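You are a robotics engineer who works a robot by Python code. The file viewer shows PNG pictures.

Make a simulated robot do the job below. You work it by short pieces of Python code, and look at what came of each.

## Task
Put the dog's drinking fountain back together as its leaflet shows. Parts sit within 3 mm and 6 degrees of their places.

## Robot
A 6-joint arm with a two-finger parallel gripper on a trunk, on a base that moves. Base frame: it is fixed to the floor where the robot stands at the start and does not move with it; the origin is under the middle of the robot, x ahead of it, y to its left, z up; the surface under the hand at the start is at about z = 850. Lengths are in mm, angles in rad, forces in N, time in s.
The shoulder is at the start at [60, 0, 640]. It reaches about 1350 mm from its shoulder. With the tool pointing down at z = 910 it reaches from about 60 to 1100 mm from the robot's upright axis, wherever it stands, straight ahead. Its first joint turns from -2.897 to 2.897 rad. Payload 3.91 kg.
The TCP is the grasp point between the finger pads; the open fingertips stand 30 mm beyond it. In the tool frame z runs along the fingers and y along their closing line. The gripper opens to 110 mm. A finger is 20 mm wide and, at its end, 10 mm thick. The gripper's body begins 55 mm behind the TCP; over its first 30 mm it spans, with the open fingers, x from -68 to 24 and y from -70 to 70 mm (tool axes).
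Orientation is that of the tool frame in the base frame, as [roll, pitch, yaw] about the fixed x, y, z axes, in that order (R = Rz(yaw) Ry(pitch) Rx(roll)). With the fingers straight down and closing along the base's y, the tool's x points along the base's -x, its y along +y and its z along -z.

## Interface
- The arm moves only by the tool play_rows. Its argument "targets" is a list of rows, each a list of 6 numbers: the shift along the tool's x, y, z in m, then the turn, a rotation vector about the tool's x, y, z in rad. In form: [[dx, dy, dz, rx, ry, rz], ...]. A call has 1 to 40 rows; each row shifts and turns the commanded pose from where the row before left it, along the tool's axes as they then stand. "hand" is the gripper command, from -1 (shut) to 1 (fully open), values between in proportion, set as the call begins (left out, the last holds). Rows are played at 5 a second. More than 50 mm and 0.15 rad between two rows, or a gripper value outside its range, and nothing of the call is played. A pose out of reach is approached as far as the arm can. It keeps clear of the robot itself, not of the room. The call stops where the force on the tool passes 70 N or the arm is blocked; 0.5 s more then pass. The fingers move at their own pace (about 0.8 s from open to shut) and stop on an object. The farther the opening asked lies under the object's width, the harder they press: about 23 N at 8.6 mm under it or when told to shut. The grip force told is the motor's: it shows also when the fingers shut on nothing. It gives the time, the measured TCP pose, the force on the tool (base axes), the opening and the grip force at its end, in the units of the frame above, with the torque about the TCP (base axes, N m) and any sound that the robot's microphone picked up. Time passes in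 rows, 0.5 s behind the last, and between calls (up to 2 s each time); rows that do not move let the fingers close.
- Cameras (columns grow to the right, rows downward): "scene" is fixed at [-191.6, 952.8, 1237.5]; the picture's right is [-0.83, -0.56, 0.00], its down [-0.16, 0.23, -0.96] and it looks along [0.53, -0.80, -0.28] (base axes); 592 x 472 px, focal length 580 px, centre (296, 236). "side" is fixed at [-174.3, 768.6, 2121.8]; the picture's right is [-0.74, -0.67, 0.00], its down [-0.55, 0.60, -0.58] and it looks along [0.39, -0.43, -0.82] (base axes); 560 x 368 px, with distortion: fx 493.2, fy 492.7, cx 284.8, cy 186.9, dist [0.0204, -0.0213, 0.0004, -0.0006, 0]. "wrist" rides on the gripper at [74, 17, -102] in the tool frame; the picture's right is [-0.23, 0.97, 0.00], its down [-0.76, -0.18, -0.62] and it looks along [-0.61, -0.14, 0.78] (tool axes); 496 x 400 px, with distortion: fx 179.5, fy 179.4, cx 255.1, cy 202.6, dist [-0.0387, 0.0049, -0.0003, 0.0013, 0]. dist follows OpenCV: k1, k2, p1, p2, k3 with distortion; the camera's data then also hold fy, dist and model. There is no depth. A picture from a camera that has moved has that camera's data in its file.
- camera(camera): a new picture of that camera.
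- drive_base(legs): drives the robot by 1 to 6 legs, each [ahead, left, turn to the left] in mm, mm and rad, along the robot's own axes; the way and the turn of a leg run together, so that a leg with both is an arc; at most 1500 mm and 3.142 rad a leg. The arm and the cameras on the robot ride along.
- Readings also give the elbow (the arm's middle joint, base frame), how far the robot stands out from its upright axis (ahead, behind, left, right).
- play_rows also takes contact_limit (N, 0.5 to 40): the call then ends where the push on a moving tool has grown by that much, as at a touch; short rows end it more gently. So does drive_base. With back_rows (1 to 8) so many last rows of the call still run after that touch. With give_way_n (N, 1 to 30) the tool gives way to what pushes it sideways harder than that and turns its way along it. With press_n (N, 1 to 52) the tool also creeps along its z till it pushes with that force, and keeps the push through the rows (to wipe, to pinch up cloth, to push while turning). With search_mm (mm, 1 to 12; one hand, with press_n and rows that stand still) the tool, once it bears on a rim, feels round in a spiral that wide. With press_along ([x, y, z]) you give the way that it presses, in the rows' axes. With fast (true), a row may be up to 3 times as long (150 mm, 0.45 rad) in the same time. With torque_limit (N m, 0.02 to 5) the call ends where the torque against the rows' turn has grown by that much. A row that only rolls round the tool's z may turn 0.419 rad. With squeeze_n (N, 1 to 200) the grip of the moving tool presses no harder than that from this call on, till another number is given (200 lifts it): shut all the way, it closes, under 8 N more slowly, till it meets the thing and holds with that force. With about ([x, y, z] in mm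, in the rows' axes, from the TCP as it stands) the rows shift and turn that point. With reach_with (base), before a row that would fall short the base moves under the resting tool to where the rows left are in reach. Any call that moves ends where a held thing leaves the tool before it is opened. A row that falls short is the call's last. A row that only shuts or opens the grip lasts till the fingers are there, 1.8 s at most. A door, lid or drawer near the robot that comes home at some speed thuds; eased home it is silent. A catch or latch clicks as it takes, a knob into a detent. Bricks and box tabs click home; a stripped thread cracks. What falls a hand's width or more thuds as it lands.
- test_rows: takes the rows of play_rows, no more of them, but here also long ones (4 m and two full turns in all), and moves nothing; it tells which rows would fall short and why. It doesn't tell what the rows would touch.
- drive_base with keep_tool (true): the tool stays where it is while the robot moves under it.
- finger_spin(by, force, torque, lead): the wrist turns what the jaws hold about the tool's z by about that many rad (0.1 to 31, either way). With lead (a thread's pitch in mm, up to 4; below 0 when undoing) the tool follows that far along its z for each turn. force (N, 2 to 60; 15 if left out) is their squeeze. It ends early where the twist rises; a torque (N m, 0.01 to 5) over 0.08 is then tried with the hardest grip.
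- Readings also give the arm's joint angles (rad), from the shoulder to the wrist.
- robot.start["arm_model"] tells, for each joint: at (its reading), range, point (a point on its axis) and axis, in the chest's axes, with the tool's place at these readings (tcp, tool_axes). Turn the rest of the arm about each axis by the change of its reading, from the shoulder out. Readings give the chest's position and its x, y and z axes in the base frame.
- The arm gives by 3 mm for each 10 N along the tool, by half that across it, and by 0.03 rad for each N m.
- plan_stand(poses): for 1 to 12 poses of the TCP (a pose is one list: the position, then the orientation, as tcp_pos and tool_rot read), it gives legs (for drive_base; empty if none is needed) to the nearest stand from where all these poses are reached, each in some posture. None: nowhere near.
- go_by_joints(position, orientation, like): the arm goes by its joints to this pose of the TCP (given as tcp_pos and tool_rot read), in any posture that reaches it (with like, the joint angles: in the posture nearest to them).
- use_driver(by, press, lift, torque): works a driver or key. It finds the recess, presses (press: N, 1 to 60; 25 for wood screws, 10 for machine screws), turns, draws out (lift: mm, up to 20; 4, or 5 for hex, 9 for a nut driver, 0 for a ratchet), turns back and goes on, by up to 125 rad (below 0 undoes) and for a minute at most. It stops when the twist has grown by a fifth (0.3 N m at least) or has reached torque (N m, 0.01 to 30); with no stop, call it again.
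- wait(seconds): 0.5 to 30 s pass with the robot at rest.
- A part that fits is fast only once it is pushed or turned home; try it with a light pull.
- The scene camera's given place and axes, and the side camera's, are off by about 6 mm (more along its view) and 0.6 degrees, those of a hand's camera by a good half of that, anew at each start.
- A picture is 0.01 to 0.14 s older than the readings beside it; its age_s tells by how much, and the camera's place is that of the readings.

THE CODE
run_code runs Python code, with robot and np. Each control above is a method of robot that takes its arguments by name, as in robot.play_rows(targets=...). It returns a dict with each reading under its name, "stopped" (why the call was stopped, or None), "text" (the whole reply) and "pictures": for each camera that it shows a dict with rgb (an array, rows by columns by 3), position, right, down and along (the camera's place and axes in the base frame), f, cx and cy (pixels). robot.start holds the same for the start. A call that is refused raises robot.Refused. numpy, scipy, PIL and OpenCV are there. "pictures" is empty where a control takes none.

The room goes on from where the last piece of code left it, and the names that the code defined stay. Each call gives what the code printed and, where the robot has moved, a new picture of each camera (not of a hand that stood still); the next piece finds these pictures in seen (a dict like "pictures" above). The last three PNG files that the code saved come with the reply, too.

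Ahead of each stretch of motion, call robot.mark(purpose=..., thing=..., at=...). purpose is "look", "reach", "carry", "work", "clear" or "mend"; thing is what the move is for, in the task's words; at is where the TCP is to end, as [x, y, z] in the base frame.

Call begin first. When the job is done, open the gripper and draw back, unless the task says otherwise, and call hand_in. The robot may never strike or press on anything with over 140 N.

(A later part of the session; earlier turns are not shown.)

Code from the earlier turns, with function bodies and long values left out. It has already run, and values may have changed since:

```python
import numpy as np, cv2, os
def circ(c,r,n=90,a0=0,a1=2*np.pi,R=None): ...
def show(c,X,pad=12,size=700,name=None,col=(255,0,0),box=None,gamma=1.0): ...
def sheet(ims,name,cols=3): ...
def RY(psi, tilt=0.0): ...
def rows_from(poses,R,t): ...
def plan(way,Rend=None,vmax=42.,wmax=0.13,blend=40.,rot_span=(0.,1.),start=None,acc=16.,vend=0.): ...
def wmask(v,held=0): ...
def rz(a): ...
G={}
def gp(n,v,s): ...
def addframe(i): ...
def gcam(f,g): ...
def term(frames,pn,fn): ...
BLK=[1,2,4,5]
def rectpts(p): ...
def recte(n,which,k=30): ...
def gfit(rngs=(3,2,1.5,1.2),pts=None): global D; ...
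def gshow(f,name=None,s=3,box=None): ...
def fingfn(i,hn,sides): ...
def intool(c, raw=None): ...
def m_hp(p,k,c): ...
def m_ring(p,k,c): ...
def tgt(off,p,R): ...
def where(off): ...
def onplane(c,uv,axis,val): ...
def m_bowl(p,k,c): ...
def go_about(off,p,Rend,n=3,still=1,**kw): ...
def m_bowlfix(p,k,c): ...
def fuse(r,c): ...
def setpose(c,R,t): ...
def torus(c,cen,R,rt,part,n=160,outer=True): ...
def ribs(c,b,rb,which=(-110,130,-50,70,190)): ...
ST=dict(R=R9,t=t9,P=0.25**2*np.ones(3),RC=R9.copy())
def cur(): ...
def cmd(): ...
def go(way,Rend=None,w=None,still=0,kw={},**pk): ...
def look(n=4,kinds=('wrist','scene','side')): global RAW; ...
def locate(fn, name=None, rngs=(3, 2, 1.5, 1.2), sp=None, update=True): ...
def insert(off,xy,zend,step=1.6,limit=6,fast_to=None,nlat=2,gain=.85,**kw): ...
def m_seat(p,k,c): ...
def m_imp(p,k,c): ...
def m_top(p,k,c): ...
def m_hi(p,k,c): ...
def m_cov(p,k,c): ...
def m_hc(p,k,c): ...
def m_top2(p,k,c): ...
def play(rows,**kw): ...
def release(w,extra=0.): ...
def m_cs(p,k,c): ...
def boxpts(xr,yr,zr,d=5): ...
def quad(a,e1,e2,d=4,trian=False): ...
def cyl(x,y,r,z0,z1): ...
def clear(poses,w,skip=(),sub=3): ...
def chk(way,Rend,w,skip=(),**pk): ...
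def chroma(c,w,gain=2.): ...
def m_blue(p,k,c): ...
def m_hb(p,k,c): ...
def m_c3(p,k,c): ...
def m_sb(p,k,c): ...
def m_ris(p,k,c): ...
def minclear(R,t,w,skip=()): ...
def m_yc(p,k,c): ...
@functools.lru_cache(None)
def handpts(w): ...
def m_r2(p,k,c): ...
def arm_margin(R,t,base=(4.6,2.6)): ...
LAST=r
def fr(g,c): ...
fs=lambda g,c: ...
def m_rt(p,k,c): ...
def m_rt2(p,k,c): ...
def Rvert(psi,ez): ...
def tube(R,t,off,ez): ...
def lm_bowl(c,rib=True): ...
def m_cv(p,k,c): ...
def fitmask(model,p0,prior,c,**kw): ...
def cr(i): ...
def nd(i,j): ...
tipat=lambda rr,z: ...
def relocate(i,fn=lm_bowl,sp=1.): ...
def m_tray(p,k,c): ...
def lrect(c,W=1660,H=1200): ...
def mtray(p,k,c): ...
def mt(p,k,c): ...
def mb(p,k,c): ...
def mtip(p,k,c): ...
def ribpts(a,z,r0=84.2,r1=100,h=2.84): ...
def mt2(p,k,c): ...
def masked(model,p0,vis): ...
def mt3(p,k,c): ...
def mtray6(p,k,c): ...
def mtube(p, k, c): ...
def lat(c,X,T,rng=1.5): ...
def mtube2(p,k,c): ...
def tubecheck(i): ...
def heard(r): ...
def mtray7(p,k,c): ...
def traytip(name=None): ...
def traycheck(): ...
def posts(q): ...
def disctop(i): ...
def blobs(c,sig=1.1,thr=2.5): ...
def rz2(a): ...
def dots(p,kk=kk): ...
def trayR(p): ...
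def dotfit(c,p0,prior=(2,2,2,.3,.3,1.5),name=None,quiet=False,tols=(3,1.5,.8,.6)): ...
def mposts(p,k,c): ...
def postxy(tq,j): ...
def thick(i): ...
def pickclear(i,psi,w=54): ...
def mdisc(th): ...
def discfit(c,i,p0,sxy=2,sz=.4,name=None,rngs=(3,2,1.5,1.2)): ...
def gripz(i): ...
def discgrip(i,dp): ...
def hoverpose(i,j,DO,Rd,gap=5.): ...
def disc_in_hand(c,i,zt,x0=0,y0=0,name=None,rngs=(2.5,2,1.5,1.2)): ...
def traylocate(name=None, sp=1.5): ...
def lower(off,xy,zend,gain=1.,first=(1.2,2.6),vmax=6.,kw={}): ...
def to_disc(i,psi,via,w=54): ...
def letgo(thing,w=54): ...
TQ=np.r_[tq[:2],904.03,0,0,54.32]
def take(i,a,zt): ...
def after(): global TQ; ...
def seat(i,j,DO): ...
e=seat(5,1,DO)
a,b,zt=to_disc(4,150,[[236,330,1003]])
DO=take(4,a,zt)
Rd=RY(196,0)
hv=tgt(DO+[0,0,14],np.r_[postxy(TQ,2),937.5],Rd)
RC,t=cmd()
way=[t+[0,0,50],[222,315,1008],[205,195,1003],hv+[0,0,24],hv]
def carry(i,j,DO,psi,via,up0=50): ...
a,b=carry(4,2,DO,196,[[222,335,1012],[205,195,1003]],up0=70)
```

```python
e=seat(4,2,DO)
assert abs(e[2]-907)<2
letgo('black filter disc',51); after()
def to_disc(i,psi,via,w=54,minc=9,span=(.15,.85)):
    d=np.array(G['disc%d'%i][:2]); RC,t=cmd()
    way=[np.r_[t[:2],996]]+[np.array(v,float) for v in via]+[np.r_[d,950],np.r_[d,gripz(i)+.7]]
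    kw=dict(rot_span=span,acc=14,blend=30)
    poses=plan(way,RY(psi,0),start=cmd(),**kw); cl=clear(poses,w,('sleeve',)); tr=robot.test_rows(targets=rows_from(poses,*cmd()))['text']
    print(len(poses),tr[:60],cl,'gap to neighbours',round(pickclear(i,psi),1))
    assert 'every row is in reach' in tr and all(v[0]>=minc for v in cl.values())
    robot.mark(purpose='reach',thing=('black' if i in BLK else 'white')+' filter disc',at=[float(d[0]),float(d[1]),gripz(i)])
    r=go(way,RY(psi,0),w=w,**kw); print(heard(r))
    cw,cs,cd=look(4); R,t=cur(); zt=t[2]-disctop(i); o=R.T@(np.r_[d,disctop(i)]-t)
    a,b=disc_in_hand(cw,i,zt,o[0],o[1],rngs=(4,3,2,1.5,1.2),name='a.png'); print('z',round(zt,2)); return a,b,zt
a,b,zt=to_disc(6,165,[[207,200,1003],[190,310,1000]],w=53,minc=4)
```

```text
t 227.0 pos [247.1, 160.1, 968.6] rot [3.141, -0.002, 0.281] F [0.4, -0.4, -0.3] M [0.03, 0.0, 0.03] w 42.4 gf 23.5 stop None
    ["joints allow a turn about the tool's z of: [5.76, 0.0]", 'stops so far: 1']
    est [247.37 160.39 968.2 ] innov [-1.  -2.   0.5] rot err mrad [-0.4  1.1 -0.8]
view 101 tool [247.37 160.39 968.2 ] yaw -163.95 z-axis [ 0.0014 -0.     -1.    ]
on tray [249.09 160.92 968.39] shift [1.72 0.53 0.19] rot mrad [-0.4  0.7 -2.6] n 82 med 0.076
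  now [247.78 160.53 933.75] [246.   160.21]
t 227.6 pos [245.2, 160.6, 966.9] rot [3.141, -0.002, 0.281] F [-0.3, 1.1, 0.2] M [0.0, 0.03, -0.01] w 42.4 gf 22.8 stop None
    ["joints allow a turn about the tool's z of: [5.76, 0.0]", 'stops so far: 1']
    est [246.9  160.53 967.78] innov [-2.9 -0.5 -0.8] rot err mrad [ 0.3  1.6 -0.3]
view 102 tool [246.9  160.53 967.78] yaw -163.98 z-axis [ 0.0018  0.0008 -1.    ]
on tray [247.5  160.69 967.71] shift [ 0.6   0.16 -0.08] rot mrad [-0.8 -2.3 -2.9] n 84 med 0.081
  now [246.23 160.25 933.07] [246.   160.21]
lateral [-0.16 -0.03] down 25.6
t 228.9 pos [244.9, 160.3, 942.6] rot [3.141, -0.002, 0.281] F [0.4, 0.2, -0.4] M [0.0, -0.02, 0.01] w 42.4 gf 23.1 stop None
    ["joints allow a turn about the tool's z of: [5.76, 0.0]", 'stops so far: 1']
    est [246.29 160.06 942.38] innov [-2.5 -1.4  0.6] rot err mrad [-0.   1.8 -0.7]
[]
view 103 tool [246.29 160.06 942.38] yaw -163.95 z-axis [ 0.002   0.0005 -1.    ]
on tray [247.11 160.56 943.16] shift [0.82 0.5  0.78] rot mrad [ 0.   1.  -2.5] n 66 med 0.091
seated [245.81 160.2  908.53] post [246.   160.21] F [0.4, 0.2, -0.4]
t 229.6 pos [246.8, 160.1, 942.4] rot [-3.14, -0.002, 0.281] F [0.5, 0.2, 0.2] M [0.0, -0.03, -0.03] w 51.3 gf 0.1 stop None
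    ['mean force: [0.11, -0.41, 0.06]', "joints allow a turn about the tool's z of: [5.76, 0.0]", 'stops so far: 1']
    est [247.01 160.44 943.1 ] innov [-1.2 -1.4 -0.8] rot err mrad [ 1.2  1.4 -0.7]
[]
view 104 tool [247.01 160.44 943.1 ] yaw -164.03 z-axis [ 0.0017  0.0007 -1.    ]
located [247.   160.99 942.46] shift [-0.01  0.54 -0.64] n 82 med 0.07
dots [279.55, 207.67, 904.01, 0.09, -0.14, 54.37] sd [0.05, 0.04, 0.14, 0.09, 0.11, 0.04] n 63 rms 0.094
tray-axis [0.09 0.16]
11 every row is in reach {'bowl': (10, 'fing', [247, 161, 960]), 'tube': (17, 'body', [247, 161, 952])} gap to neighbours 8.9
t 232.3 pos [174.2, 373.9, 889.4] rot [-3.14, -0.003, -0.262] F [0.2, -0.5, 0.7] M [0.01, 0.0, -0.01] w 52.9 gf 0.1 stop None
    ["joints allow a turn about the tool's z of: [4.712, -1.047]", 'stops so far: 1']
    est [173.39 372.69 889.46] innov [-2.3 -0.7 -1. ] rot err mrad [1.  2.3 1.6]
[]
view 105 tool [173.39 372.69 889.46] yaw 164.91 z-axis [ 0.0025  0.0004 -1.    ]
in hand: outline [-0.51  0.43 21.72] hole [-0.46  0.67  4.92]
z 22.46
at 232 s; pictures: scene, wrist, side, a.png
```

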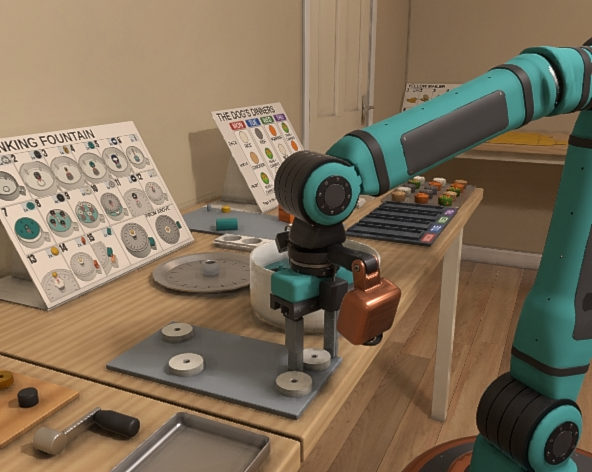

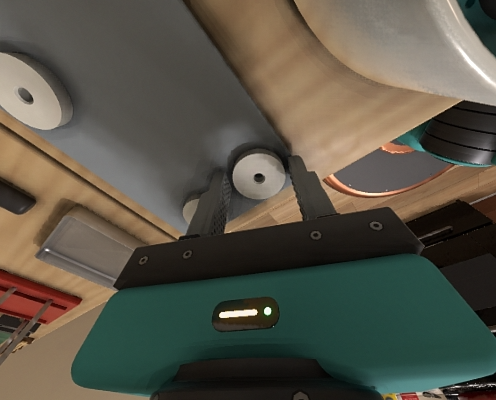

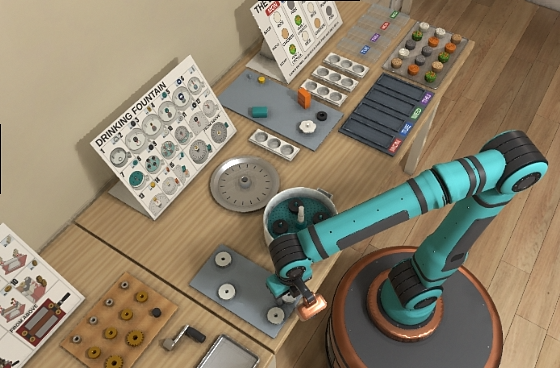

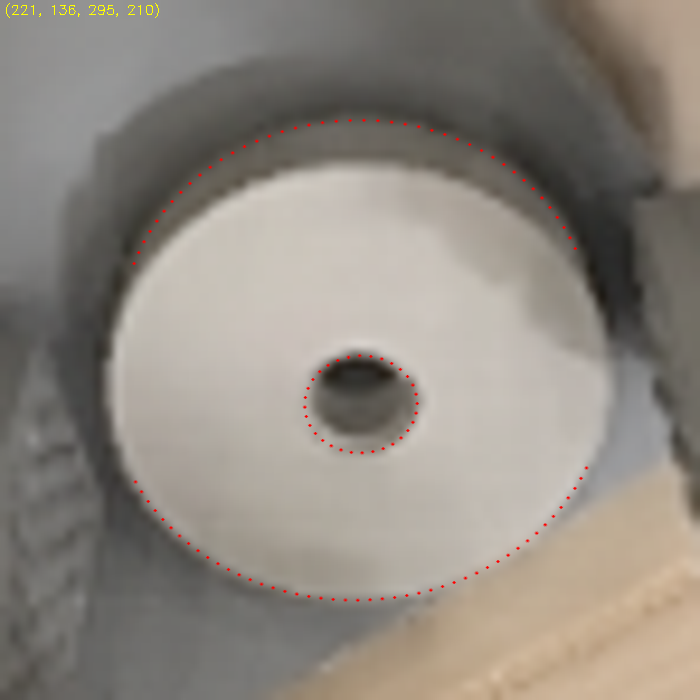

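```python
DO=take(6,a,zt)
a,b=carry(6,2,DO,196,[[180,315,1008],[203,195,1003]],up0=70)
```

```text
t 234.0 pos [173.3, 373.2, 890.3] rot [-3.141, -0.002, -0.262] F [0.1, 0.4, 1.2] M [0.01, -0.04, -0.02] w 42.4 gf 23.3 stop None
    ['mean force: [-0.05, -0.04, 0.05]', "joints allow a turn about the tool's z of: [4.712, -1.047]", 'stops so far: 1']
    est [173.31 372.18 889.75] innov [-0.2 -1.1  0.6] rot err mrad [-0.4  1.1  0.1]
view 106 tool [173.31 372.18 889.75] yaw 164.95 z-axis [ 0.0019 -0.0001 -1.    ]
in hand: outline [-0.69 -0.17 21.79] hole [-0.6   0.25  4.88]
DO [-0.67 -0.06 22.65] w 42.4
11 every row is in reach {'bowl': (13, 'fing', [246, 161, 971]), 'tube': (27, 'fing', [246, 161, 971])}
t 237.3 pos [245.7, 161.8, 972.5] rot [-3.139, -0.001, 0.278] F [-0.1, 0.8, -0.4] M [-0.02, 0.01, 0.02] w 42.4 gf 22.6 stop None
    ["joints allow a turn about the tool's z of: [5.76, 0.0]", 'stops so far: 1']
    est [246.02 159.76 971.91] innov [-0.5 -0.8  0.8] rot err mrad [1.6 0.3 1.2]
[]
view 107 tool [246.02 159.76 971.91] yaw -164.07 z-axis [-0.0001  0.0017 -1.    ]
on tray [248.01 160.94 971.27] shift [ 1.99  1.18 -0.64] rot mrad [ 0.4  3.4 -1.7] n 85 med 0.1
in hand: outline [-0.45 -0.09 21.96] hole [-0.58  0.1   4.99]
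bottom [247.34 160.92 937.62] post [245.84 160.4 ]
at 237 s; pictures: scene, wrist, side, w.png, a.png
```

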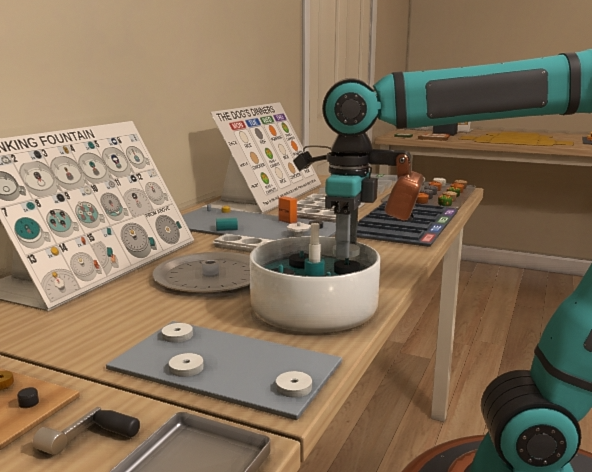

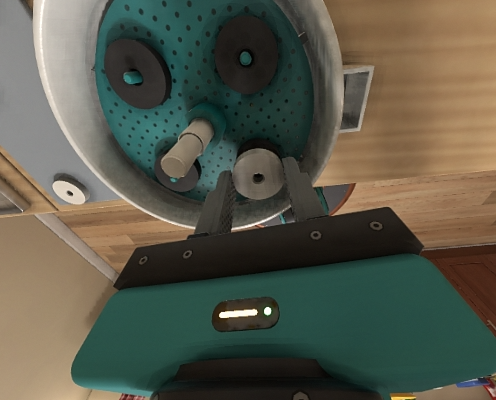

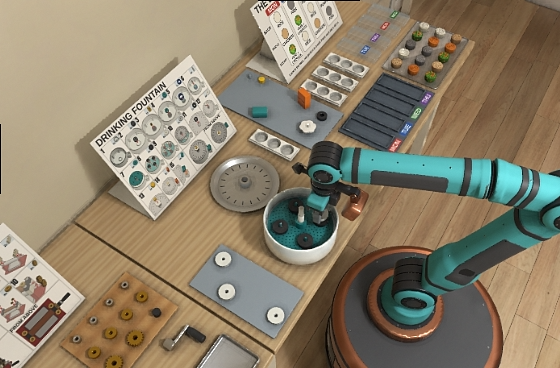

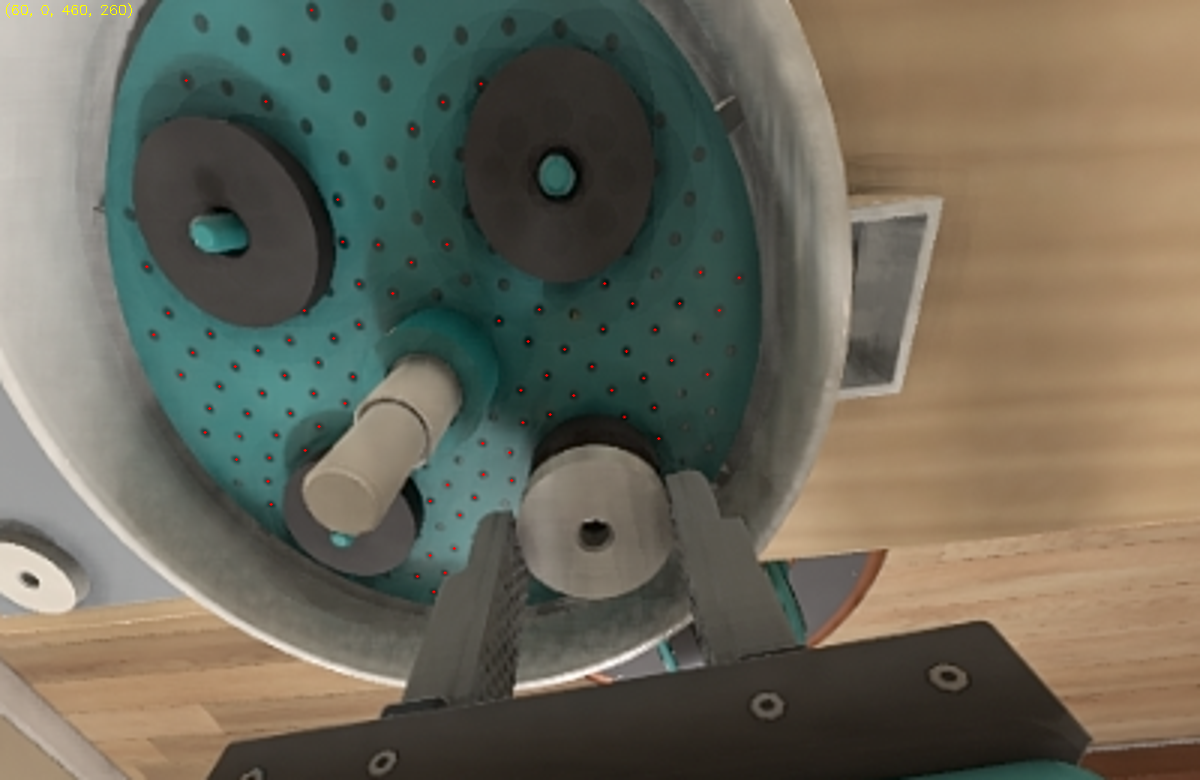

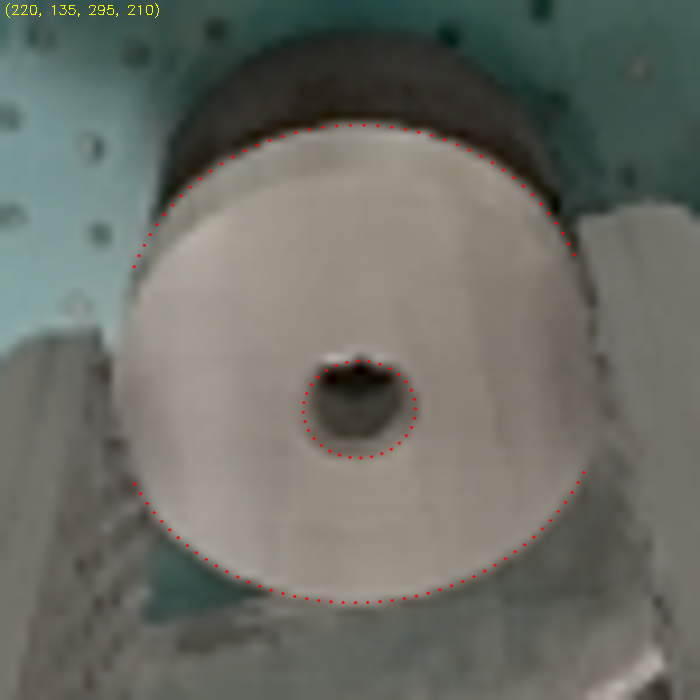

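```python
DO[0]=-.55
e=seat(6,2,DO)
assert abs(e[2]-921)<2
RC,t=cmd(); H=max(0,e[2]-920.8)
r=play(rows_from([(RC,t+[-.12*k,-.06*k,-(H+z)]) for k,z in enumerate((.6,1.6,2.6))],RC,t)+[[0.]*6]*2); print(heard(r))
```

```text
t 237.9 pos [246.0, 160.1, 967.1] rot [-3.139, -0.001, 0.278] F [-1.4, -0.2, -0.5] M [0.01, 0.02, -0.01] w 42.4 gf 22.9 stop None
    ["joints allow a turn about the tool's z of: [5.76, 0.0]", 'stops so far: 1']
    est [246.27 160.07 967.28] innov [-1.8 -1.4  0.7] rot err mrad [1.4 0.7 1.3]
view 108 tool [246.27 160.07 967.28] yaw -164.08 z-axis [ 0.0003  0.0018 -1.    ]
on tray [247.43 160.96 968.02] shift [1.16 0.89 0.74] rot mrad [-0.7 -1.7 -3.5] n 79 med 0.096
  now [246.92 160.81 934.37] [245.84 160.4 ]
t 238.4 pos [245.4, 160.2, 966.4] rot [-3.139, -0.001, 0.278] F [-0.1, 0.0, 1.1] M [0.0, -0.03, -0.01] w 42.4 gf 23.1 stop None
    ["joints allow a turn about the tool's z of: [5.76, 0.0]", 'stops so far: 1']
    est [245.94 160.25 966.75] innov [-2.2 -1.3 -1. ] rot err mrad [1.7 0.6 1.5]
view 109 tool [245.94 160.25 966.75] yaw -164.09 z-axis [ 0.0001  0.002  -1.    ]
on tray [246.7  160.78 966.49] shift [ 0.76  0.53 -0.26] rot mrad [-0.3  1.5 -1.7] n 79 med 0.091
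  now [246.17 160.75 932.84] [245.84 160.4 ]
lateral [-0.23 -0.25] down 11.3
t 239.6 pos [244.1, 159.1, 955.0] rot [-3.139, -0.001, 0.278] F [0.0, 1.6, -0.1] M [0.01, -0.02, -0.02] w 42.4 gf 22.5 stop None
    ["joints allow a turn about the tool's z of: [5.76, 0.0]", 'stops so far: 1']
    est [245.76 159.74 955.35] innov [-2.  -2.2  0.5] rot err mrad [1.6 0.6 1. ]
[]
view 110 tool [245.76 159.74 955.35] yaw -164.06 z-axis [ 0.0001  0.0019 -1.    ]
on tray [246.68 160.39 955.24] shift [ 0.92  0.64 -0.11] rot mrad [-0.3  1.1 -3.2] n 74 med 0.105
seated [246.15 160.32 921.59] post [245.84 160.4 ] F [0.0, 1.6, -0.1]
t 240.6 pos [243.6, 159.4, 952.8] rot [-3.139, -0.002, 0.28] F [-0.1, 1.0, 2.0] M [0.0, -0.02, -0.01] w 42.4 gf 23.0 stop None
    ['mean force: [-0.24, 0.43, 1.63]', "joints allow a turn about the tool's z of: [5.76, 0.0]", 'stops so far: 1']
    est [245.42 159.69 951.89] innov [-3.1 -1.8  0.1] rot err mrad [ 2.6  2.3 -0.5]
[]
at 241 s; pictures: scene, wrist, side
```

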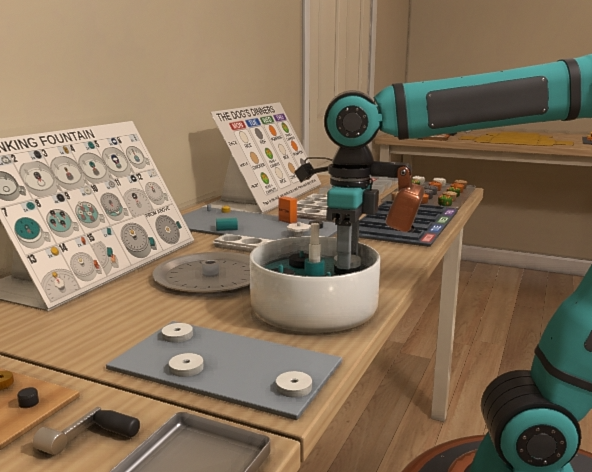

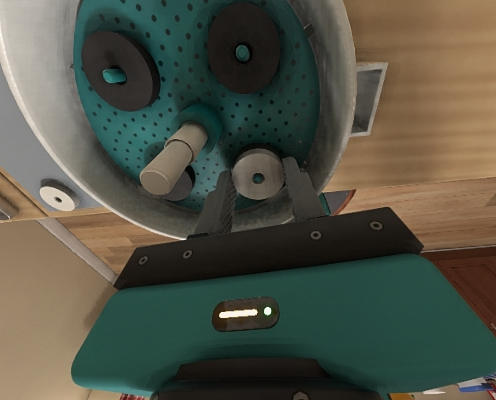

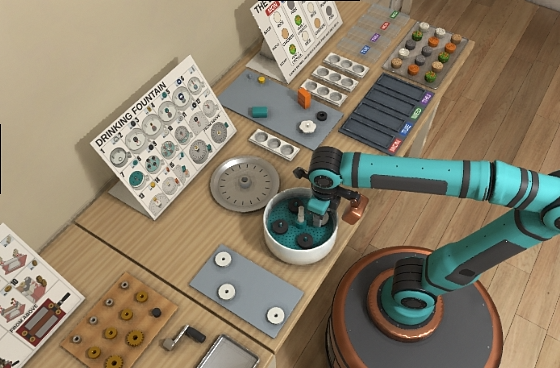

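```python
RC,t=cmd()
r=play(rows_from([(RC,t+[0,0,-z]) for z in (.9,1.8)],RC,t)+[[0.]*6]*2); print(heard(r))
cw,cs,cd=look(6); c2=traylocate(); print(where(DO+[0,0,11]))
```

```text
t 241.5 pos [243.7, 159.6, 952.8] rot [-3.139, -0.002, 0.278] F [0.0, 0.9, 8.1] M [0.01, 0.01, 0.03] w 42.4 gf 22.5 stop None
    ['mean force: [-1.63, 0.26, 7.17]', "joints allow a turn about the tool's z of: [5.76, 0.0]", 'stops so far: 1']
    est [244.6  159.27 950.88] innov [-2.  -1.   1.9] rot err mrad [2.8 2.1 0.6]
    loaded: z 951.99
[]
view 111 tool [244.6  159.27 951.99] yaw -164.04 z-axis [ 0.0013  0.0034 -1.    ]
on tray [245.88 160.33 952.94] shift [1.28 1.05 0.95] rot mrad [ 0.3  0.1 -4. ] n 67 med 0.085
[245.38 160.27 919.29]
at 242 s; pictures: scene, wrist, side
```

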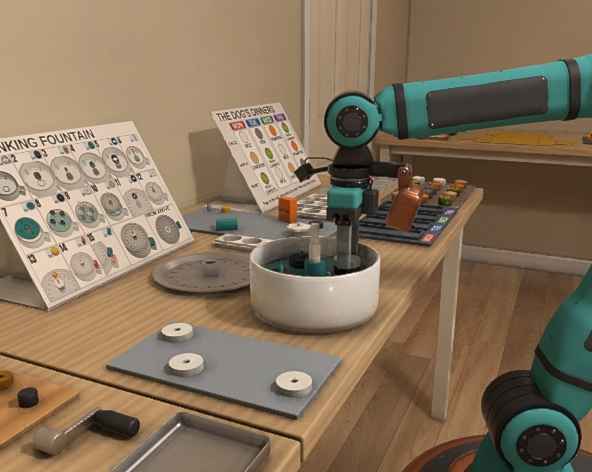

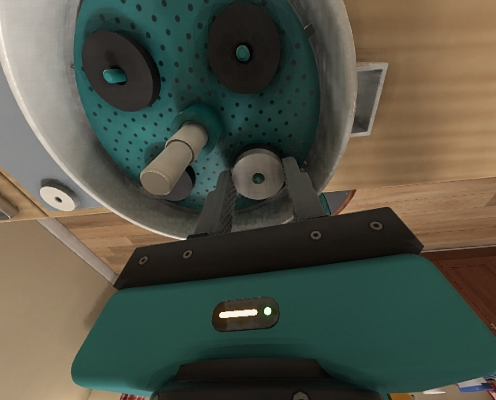

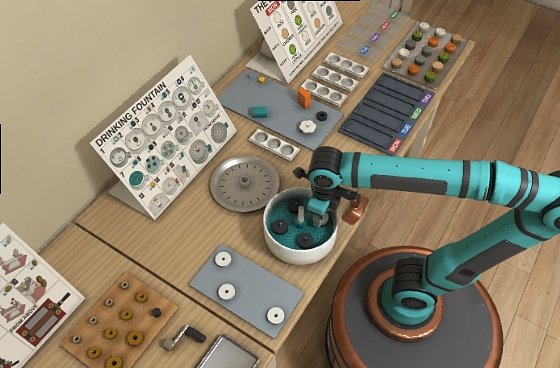

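```python
a,b=disc_in_hand(c2,6,DO[2],DO[0])
im1=show(c2,[circ(np.r_[postxy(TQ,2),931.7],2.6,16)],box=(238,158,278,198),size=700,gamma=.6)
letgo('white filter disc',51); after()
c2=traylocate()
dd=fitmask(mdisc(11.),np.r_[postxy(TQ,2),931.5,0,0,21.8,5.],[.6,.6,1.5,.05,.05,.1,.3],c2,minstr=2.)
sheet([im1,show(c2,[e[0] for e in mdisc(11.)(dd,0,c2)],size=700,gamma=.7)],'a.png',2)
```

```text
in hand: outline [-0.45 -0.14 21.89] hole [-0.28  0.    5.26]
t 242.5 pos [243.9, 159.7, 953.1] rot [-3.139, -0.001, 0.278] F [0.8, 0.8, 0.1] M [0.03, -0.02, 0.0] w 51.5 gf 0.1 stop None
    ['mean force: [-0.27, -0.06, 0.06]', "joints allow a turn about the tool's z of: [5.76, 0.0]", 'stops so far: 1']
    est [244.53 159.03 952.88] innov [-2.  -1.9 -0.1] rot err mrad [1.5 0.8 1. ]
[]
view 112 tool [244.53 159.03 952.88] yaw -164.14 z-axis [ 0.0007  0.0014 -1.    ]
located [245.58 160.43 953.  ] shift [1.05 1.4  0.12] n 98 med 0.05
dots [279.56, 207.54, 904.49, -0.06, -0.49, 54.5] sd [0.03, 0.03, 0.09, 0.08, 0.1, 0.03] n 76 rms 0.1
tray-axis [0.1  0.03]
on tray [246.05 160.42 952.87] shift [ 0.47 -0.01 -0.13] rot mrad [ 9.   1.1 -0.4] n 68 med 0.079
fit [245.95, 160.24, 929.45, 0.0, 0.02, 21.92, 5.29] sd [0.63, 0.07, 1.07, 0.05, 0.06, 0.19, 0.09] n 118 med 0.14
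at 243 s; pictures: scene, wrist, side, a.png
```

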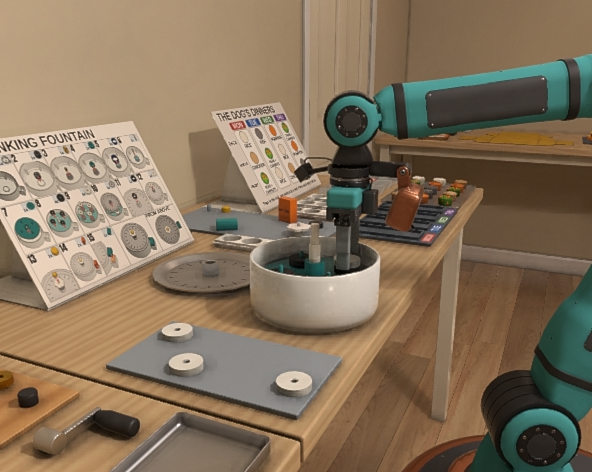

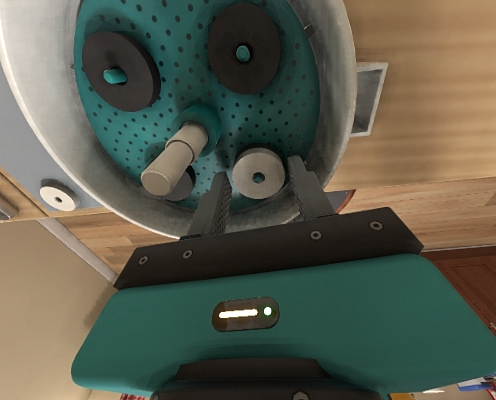

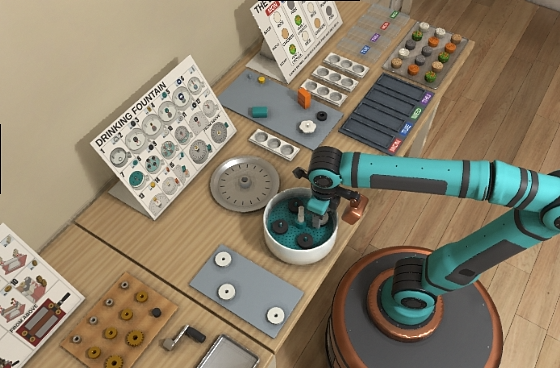

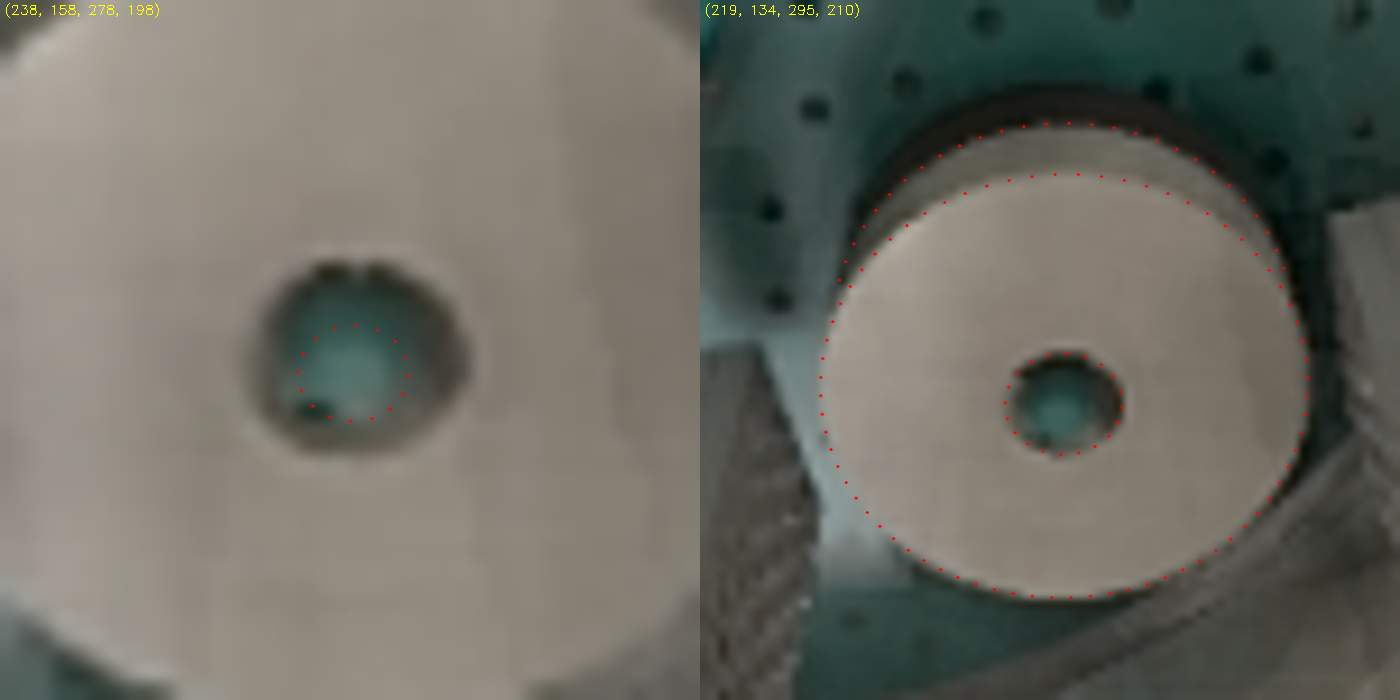

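```python
def seat(i,j,DO):
    off=DO+[0,0,thick(i)]; zb=906.8 if i in BLK else 919.4; P=postxy(TQ,j)
    for k in range(3):
        e=np.linalg.norm(where(off)[:2]-P)
        if e<(1.1 if k==0 else .9): break
        RC,t=cmd(); p=where(off); d=np.r_[(P-p[:2])*.8,min(0,932.6-p[2])]
        r=play(rows_from([(RC,t+d*[.8,.8,.4]),(RC,t+d)],RC,t)); look(6); traylocate(); print('  now',where(off),np.round(P,2))
    H=where(off)[2]
    r=lower(off,P,zb+.3,gain=.7,first=(1.2,2.6) if H>935 else (.7,),vmax=6.)
    assert not heard(r)
    look(6); traylocate(); e=where(off); print('seated',e,'post',np.round(P,2),'F',r['ft_force']); return e
ST['t']=ST['t']+[-1.,-1.,-2.7]
a,b,zt=to_disc(7,150,[[207,200,1006],[180,330,1000]],w=53,minc=4)
assert abs(a[0])<4 and abs(a[1])<4 and 21.3<a[2]<22.3
DO=take(7,a,zt)
a,b=carry(7,1,DO,137,[[200,345,1008]],up0=55)
```

```text
13 every row is in reach {'bowl': (8, 'fing', [245, 160, 966]), 'tube': (24, 'body', [245, 159, 959])} gap to neighbours 94.5
t 246.0 pos [162.8, 441.3, 888.9] rot [3.139, 0.003, -0.526] F [0.1, -0.3, 0.8] M [0.0, 0.03, -0.02] w 53.3 gf 0.0 stop None
    ["joints allow a turn about the tool's z of: [4.363, -1.396]", 'stops so far: 1']
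    est [162.18 440.31 889.32] innov [-0.3  0.6 -1.1] rot err mrad [-2.8 -4.7  2.4]
[]
view 113 tool [162.18 440.31 889.32] yaw 149.86 z-axis [-0.0054 -0.0001 -1.    ]
in hand: outline [-2.09  2.33 21.83] hole [-2.08  2.73  4.89]
z 22.32
t 247.1 pos [161.4, 439.5, 889.9] rot [3.141, 0.001, -0.526] F [-0.4, -0.2, 0.9] M [0.02, 0.0, 0.04] w 42.8 gf 22.5 stop None
    ['mean force: [-0.01, -0.3, -0.02]', "joints allow a turn about the tool's z of: [4.363, -1.396]", 'stops so far: 1']
    est [160.9  438.22 889.58] innov [-0.2 -0.1  0.5] rot err mrad [-0.6 -1.3  2.1]
view 114 tool [160.9  438.22 889.58] yaw 149.87 z-axis [-0.002   0.0001 -1.    ]
in hand: outline [-2.1  -0.1  21.79] hole [-2.01  0.03  5.05]
DO [-2.07 -0.03 22.48] w 42.8
10 every row is in reach {'bowl': (24, 'fing', [234, 240, 971]), 'tube': (39, 'body', [234, 240, 971])}
t 250.2 pos [234.6, 241.5, 971.2] rot [3.14, 0.002, -0.746] F [-0.4, -0.1, -0.5] M [0.01, -0.01, -0.02] w 42.8 gf 22.4 stop None
    ["joints allow a turn about the tool's z of: [4.538, -1.222]", 'stops so far: 1']
    est [233.08 240.15 971.3 ] innov [-1.   0.3  0.3] rot err mrad [-2.4 -2.5 -4.8]
[]
view 115 tool [233.08 240.15 971.3 ] yaw 137.28 z-axis [-0.0035 -0.0001 -1.    ]
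on tray [235.35 239.93 971.75] shift [ 2.27 -0.22  0.44] rot mrad [-0.   0.4 -0.7] n 72 med 0.073
in hand: outline [-1.96 -0.15 21.93] hole [-2.    0.05  4.98]
bottom [233.73 241.36 938.27] post [232.52 241.33]
at 250 s; pictures: scene, wrist, side, w.png, a.png
```

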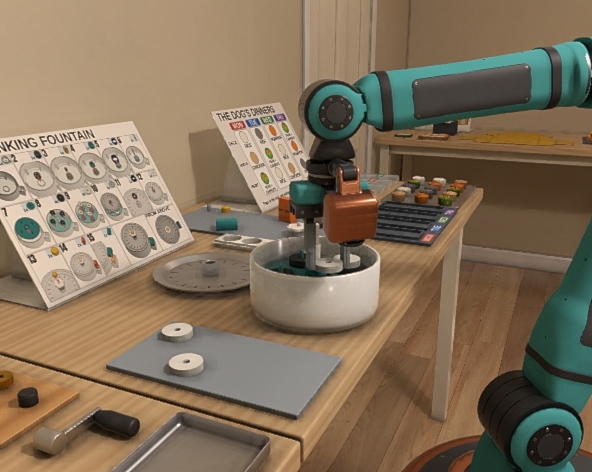

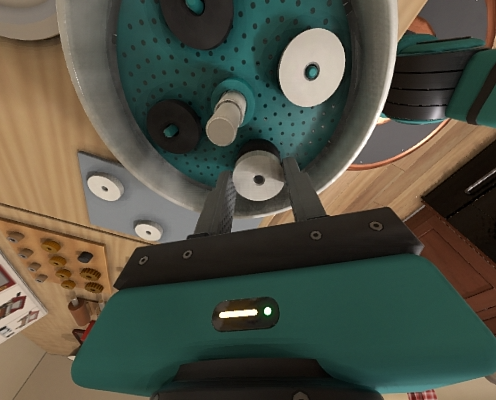

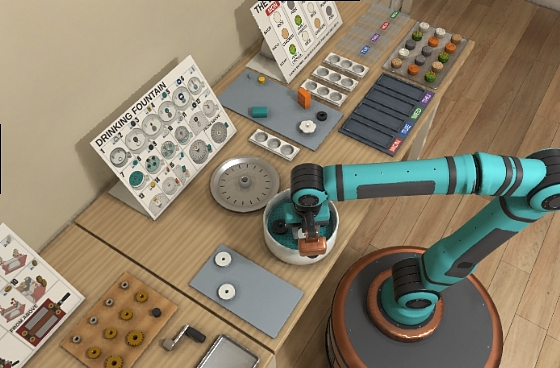

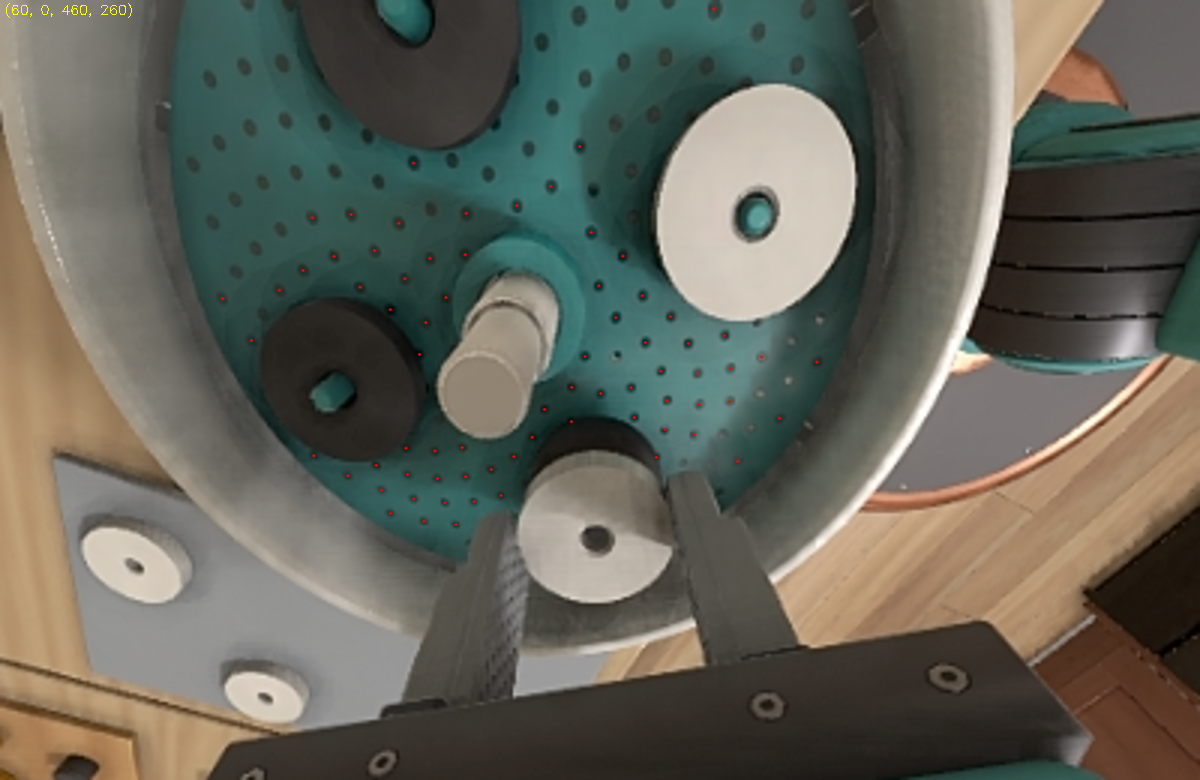

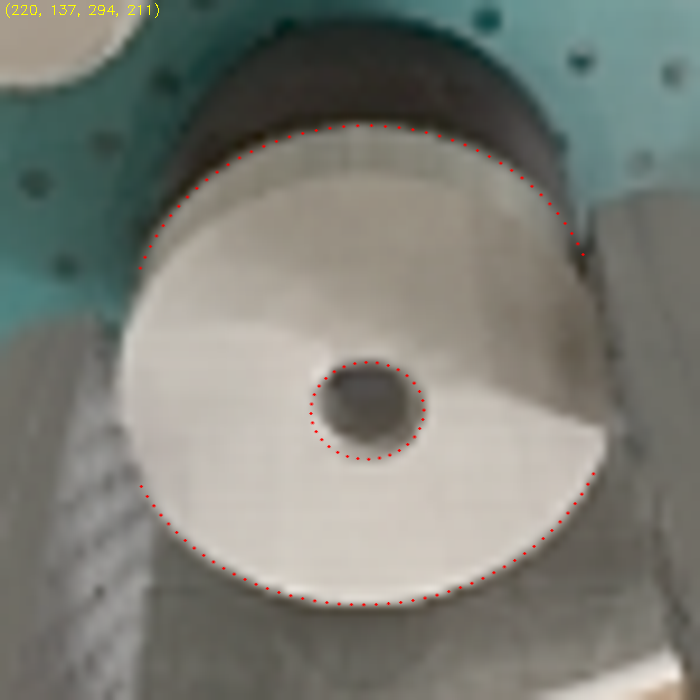

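```python
e=seat(7,1,DO)
assert abs(e[2]-919.5)<2
letgo('white filter disc',54); after()
a,b,zt=to_disc(3,95,[[260,345,1003]])
assert abs(a[0])<4 and abs(a[1])<4 and 21.3<a[2]<22.3
DO=take(3,a,zt)
a,b=carry(3,0,DO,60,[[310,345,1005]],up0=50)
```

```text
t 251.0 pos [233.8, 240.1, 967.8] rot [3.14, 0.004, -0.746] F [-0.3, 0.2, -0.1] M [0.01, -0.03, 0.01] w 42.8 gf 22.8 stop None
    ["joints allow a turn about the tool's z of: [4.538, -1.222]", 'stops so far: 1']
    est [233.88 239.78 966.4 ] innov [-1.5 -0.4  1. ] rot err mrad [-2.3 -3.4 -4. ]
view 116 tool [233.88 239.78 966.4 ] yaw 137.26 z-axis [-0.0044  0.0006 -1.    ]
on tray [234.87 239.81 966.09] shift [ 0.99  0.03 -0.32] rot mrad [ 0.5 -1.1 -0.6] n 75 med 0.089
  now [233.18 241.26 932.61] [232.52 241.33]
lateral [-0.46  0.05] down 12.9
t 252.1 pos [232.5, 239.3, 952.9] rot [3.14, 0.004, -0.746] F [-0.7, 0.4, 0.1] M [0.02, -0.03, -0.01] w 42.8 gf 22.8 stop None
    ["joints allow a turn about the tool's z of: [4.538, -1.222]", 'stops so far: 1']
    est [233.43 239.33 953.15] innov [-2.7 -1.4 -0.1] rot err mrad [-2.6 -3.1 -4.5]
[]
view 117 tool [233.43 239.33 953.15] yaw 137.29 z-axis [-0.0044  0.0002 -1.    ]
on tray [233.84 239.87 952.74] shift [ 0.42  0.53 -0.41] rot mrad [ 1.7 -1.7  0. ] n 61 med 0.123
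seated [232.13 241.32 919.27] post [232.52 241.33] F [-0.7, 0.4, 0.1]
t 252.6 pos [232.1, 239.7, 953.0] rot [3.138, 0.001, -0.754] F [-0.1, -0.4, -0.4] M [0.0, 0.01, 0.02] w 53.5 gf 0.1 stop None
    ['mean force: [0.11, 0.14, -0.26]', "joints allow a turn about the tool's z of: [4.538, -1.222]", 'stops so far: 1']
    est [233.65 239.79 952.73] innov [-2.2 -0.9 -0.2] rot err mrad [-3.3 -1.8  4.2]
[]
view 118 tool [233.65 239.79 952.73] yaw 137.07 z-axis [-0.0052 -0.0001 -1.    ]
located [233.6  239.94 953.45] shift [-0.06  0.16  0.72] n 107 med 0.09
dots [280.0, 207.34, 904.81, -0.21, -0.14, 54.63] sd [0.03, 0.04, 0.11, 0.12, 0.1, 0.03] n 68 rms 0.117
tray-axis [ 0.53 -0.17]
11 every row is in reach {'bowl': (20, 'fing', [234, 240, 963]), 'tube': (33, 'body', [234, 240, 963])} gap to neighbours 45.5
t 255.9 pos [307.0, 479.7, 889.2] rot [3.139, 0.003, -1.483] F [0.2, 0.2, 0.2] M [0.03, -0.05, -0.02] w 53.5 gf 0.1 stop None
    ["joints allow a turn about the tool's z of: [3.665, -2.269]", 'stops so far: 1']
    est [304.93 479.11 889.46] innov [-0.6 -0.2 -1. ] rot err mrad [-2.7 -1.8 -0. ]
[]
view 119 tool [304.93 479.11 889.46] yaw 95.0 z-axis [-0.0029  0.0016 -1.    ]
in hand: outline [-0.61  0.55 21.85] hole [-0.57  0.74  5.11]
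z 22.46
t 256.9 pos [305.6, 479.7, 890.5] rot [3.139, 0.001, -1.483] F [0.1, 0.8, -0.1] M [0.02, -0.01, 0.0] w 42.2 gf 23.2 stop None
    ['mean force: [-0.1, 0.12, 0.34]', "joints allow a turn about the tool's z of: [3.665, -2.269]", 'stops so far: 1']
    est [304.97 479.45 889.84] innov [0.1 0.7 0.8] rot err mrad [-2.8 -1.2 -0.7]
view 120 tool [304.97 479.45 889.84] yaw 95.02 z-axis [-0.003   0.0013 -1.    ]
in hand: outline [-0.41 -0.18 21.82] hole [-0.45  0.3   5.12]
DO [-0.43 -0.06 22.74] w 42.2
10 every row is in reach {'bowl': (23, 'fing', [313, 254, 971]), 'tube': (40, 'body', [313, 254, 971])}
t 259.4 pos [313.6, 252.8, 970.3] rot [3.141, 0.003, -2.095] F [0.2, -0.6, 0.4] M [-0.01, 0.01, -0.04] w 42.2 gf 22.2 stop None
    ["joints allow a turn about the tool's z of: [3.316, -2.443]", 'stops so far: 1']
    est [312.44 252.54 971.5 ] innov [-0.9 -1.9  0.3] rot err mrad [-0.5 -3.2  1.3]
[]
view 121 tool [312.44 252.54 971.5 ] yaw 59.93 z-axis [ 0.0012  0.003  -1.    ]
on tray [312.66 252.39 972.32] shift [ 0.22 -0.15  0.82] rot mrad [ 3.5 -1.4  0.5] n 84 med 0.068
in hand: outline [-0.46 -0.06 21.83] hole [-0.68 -0.04  5.3 ]
bottom [313.03 252.93 938.59] post [313.56 254.6 ]
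at 259 s; pictures: scene, wrist, side, w.png, a.png
```

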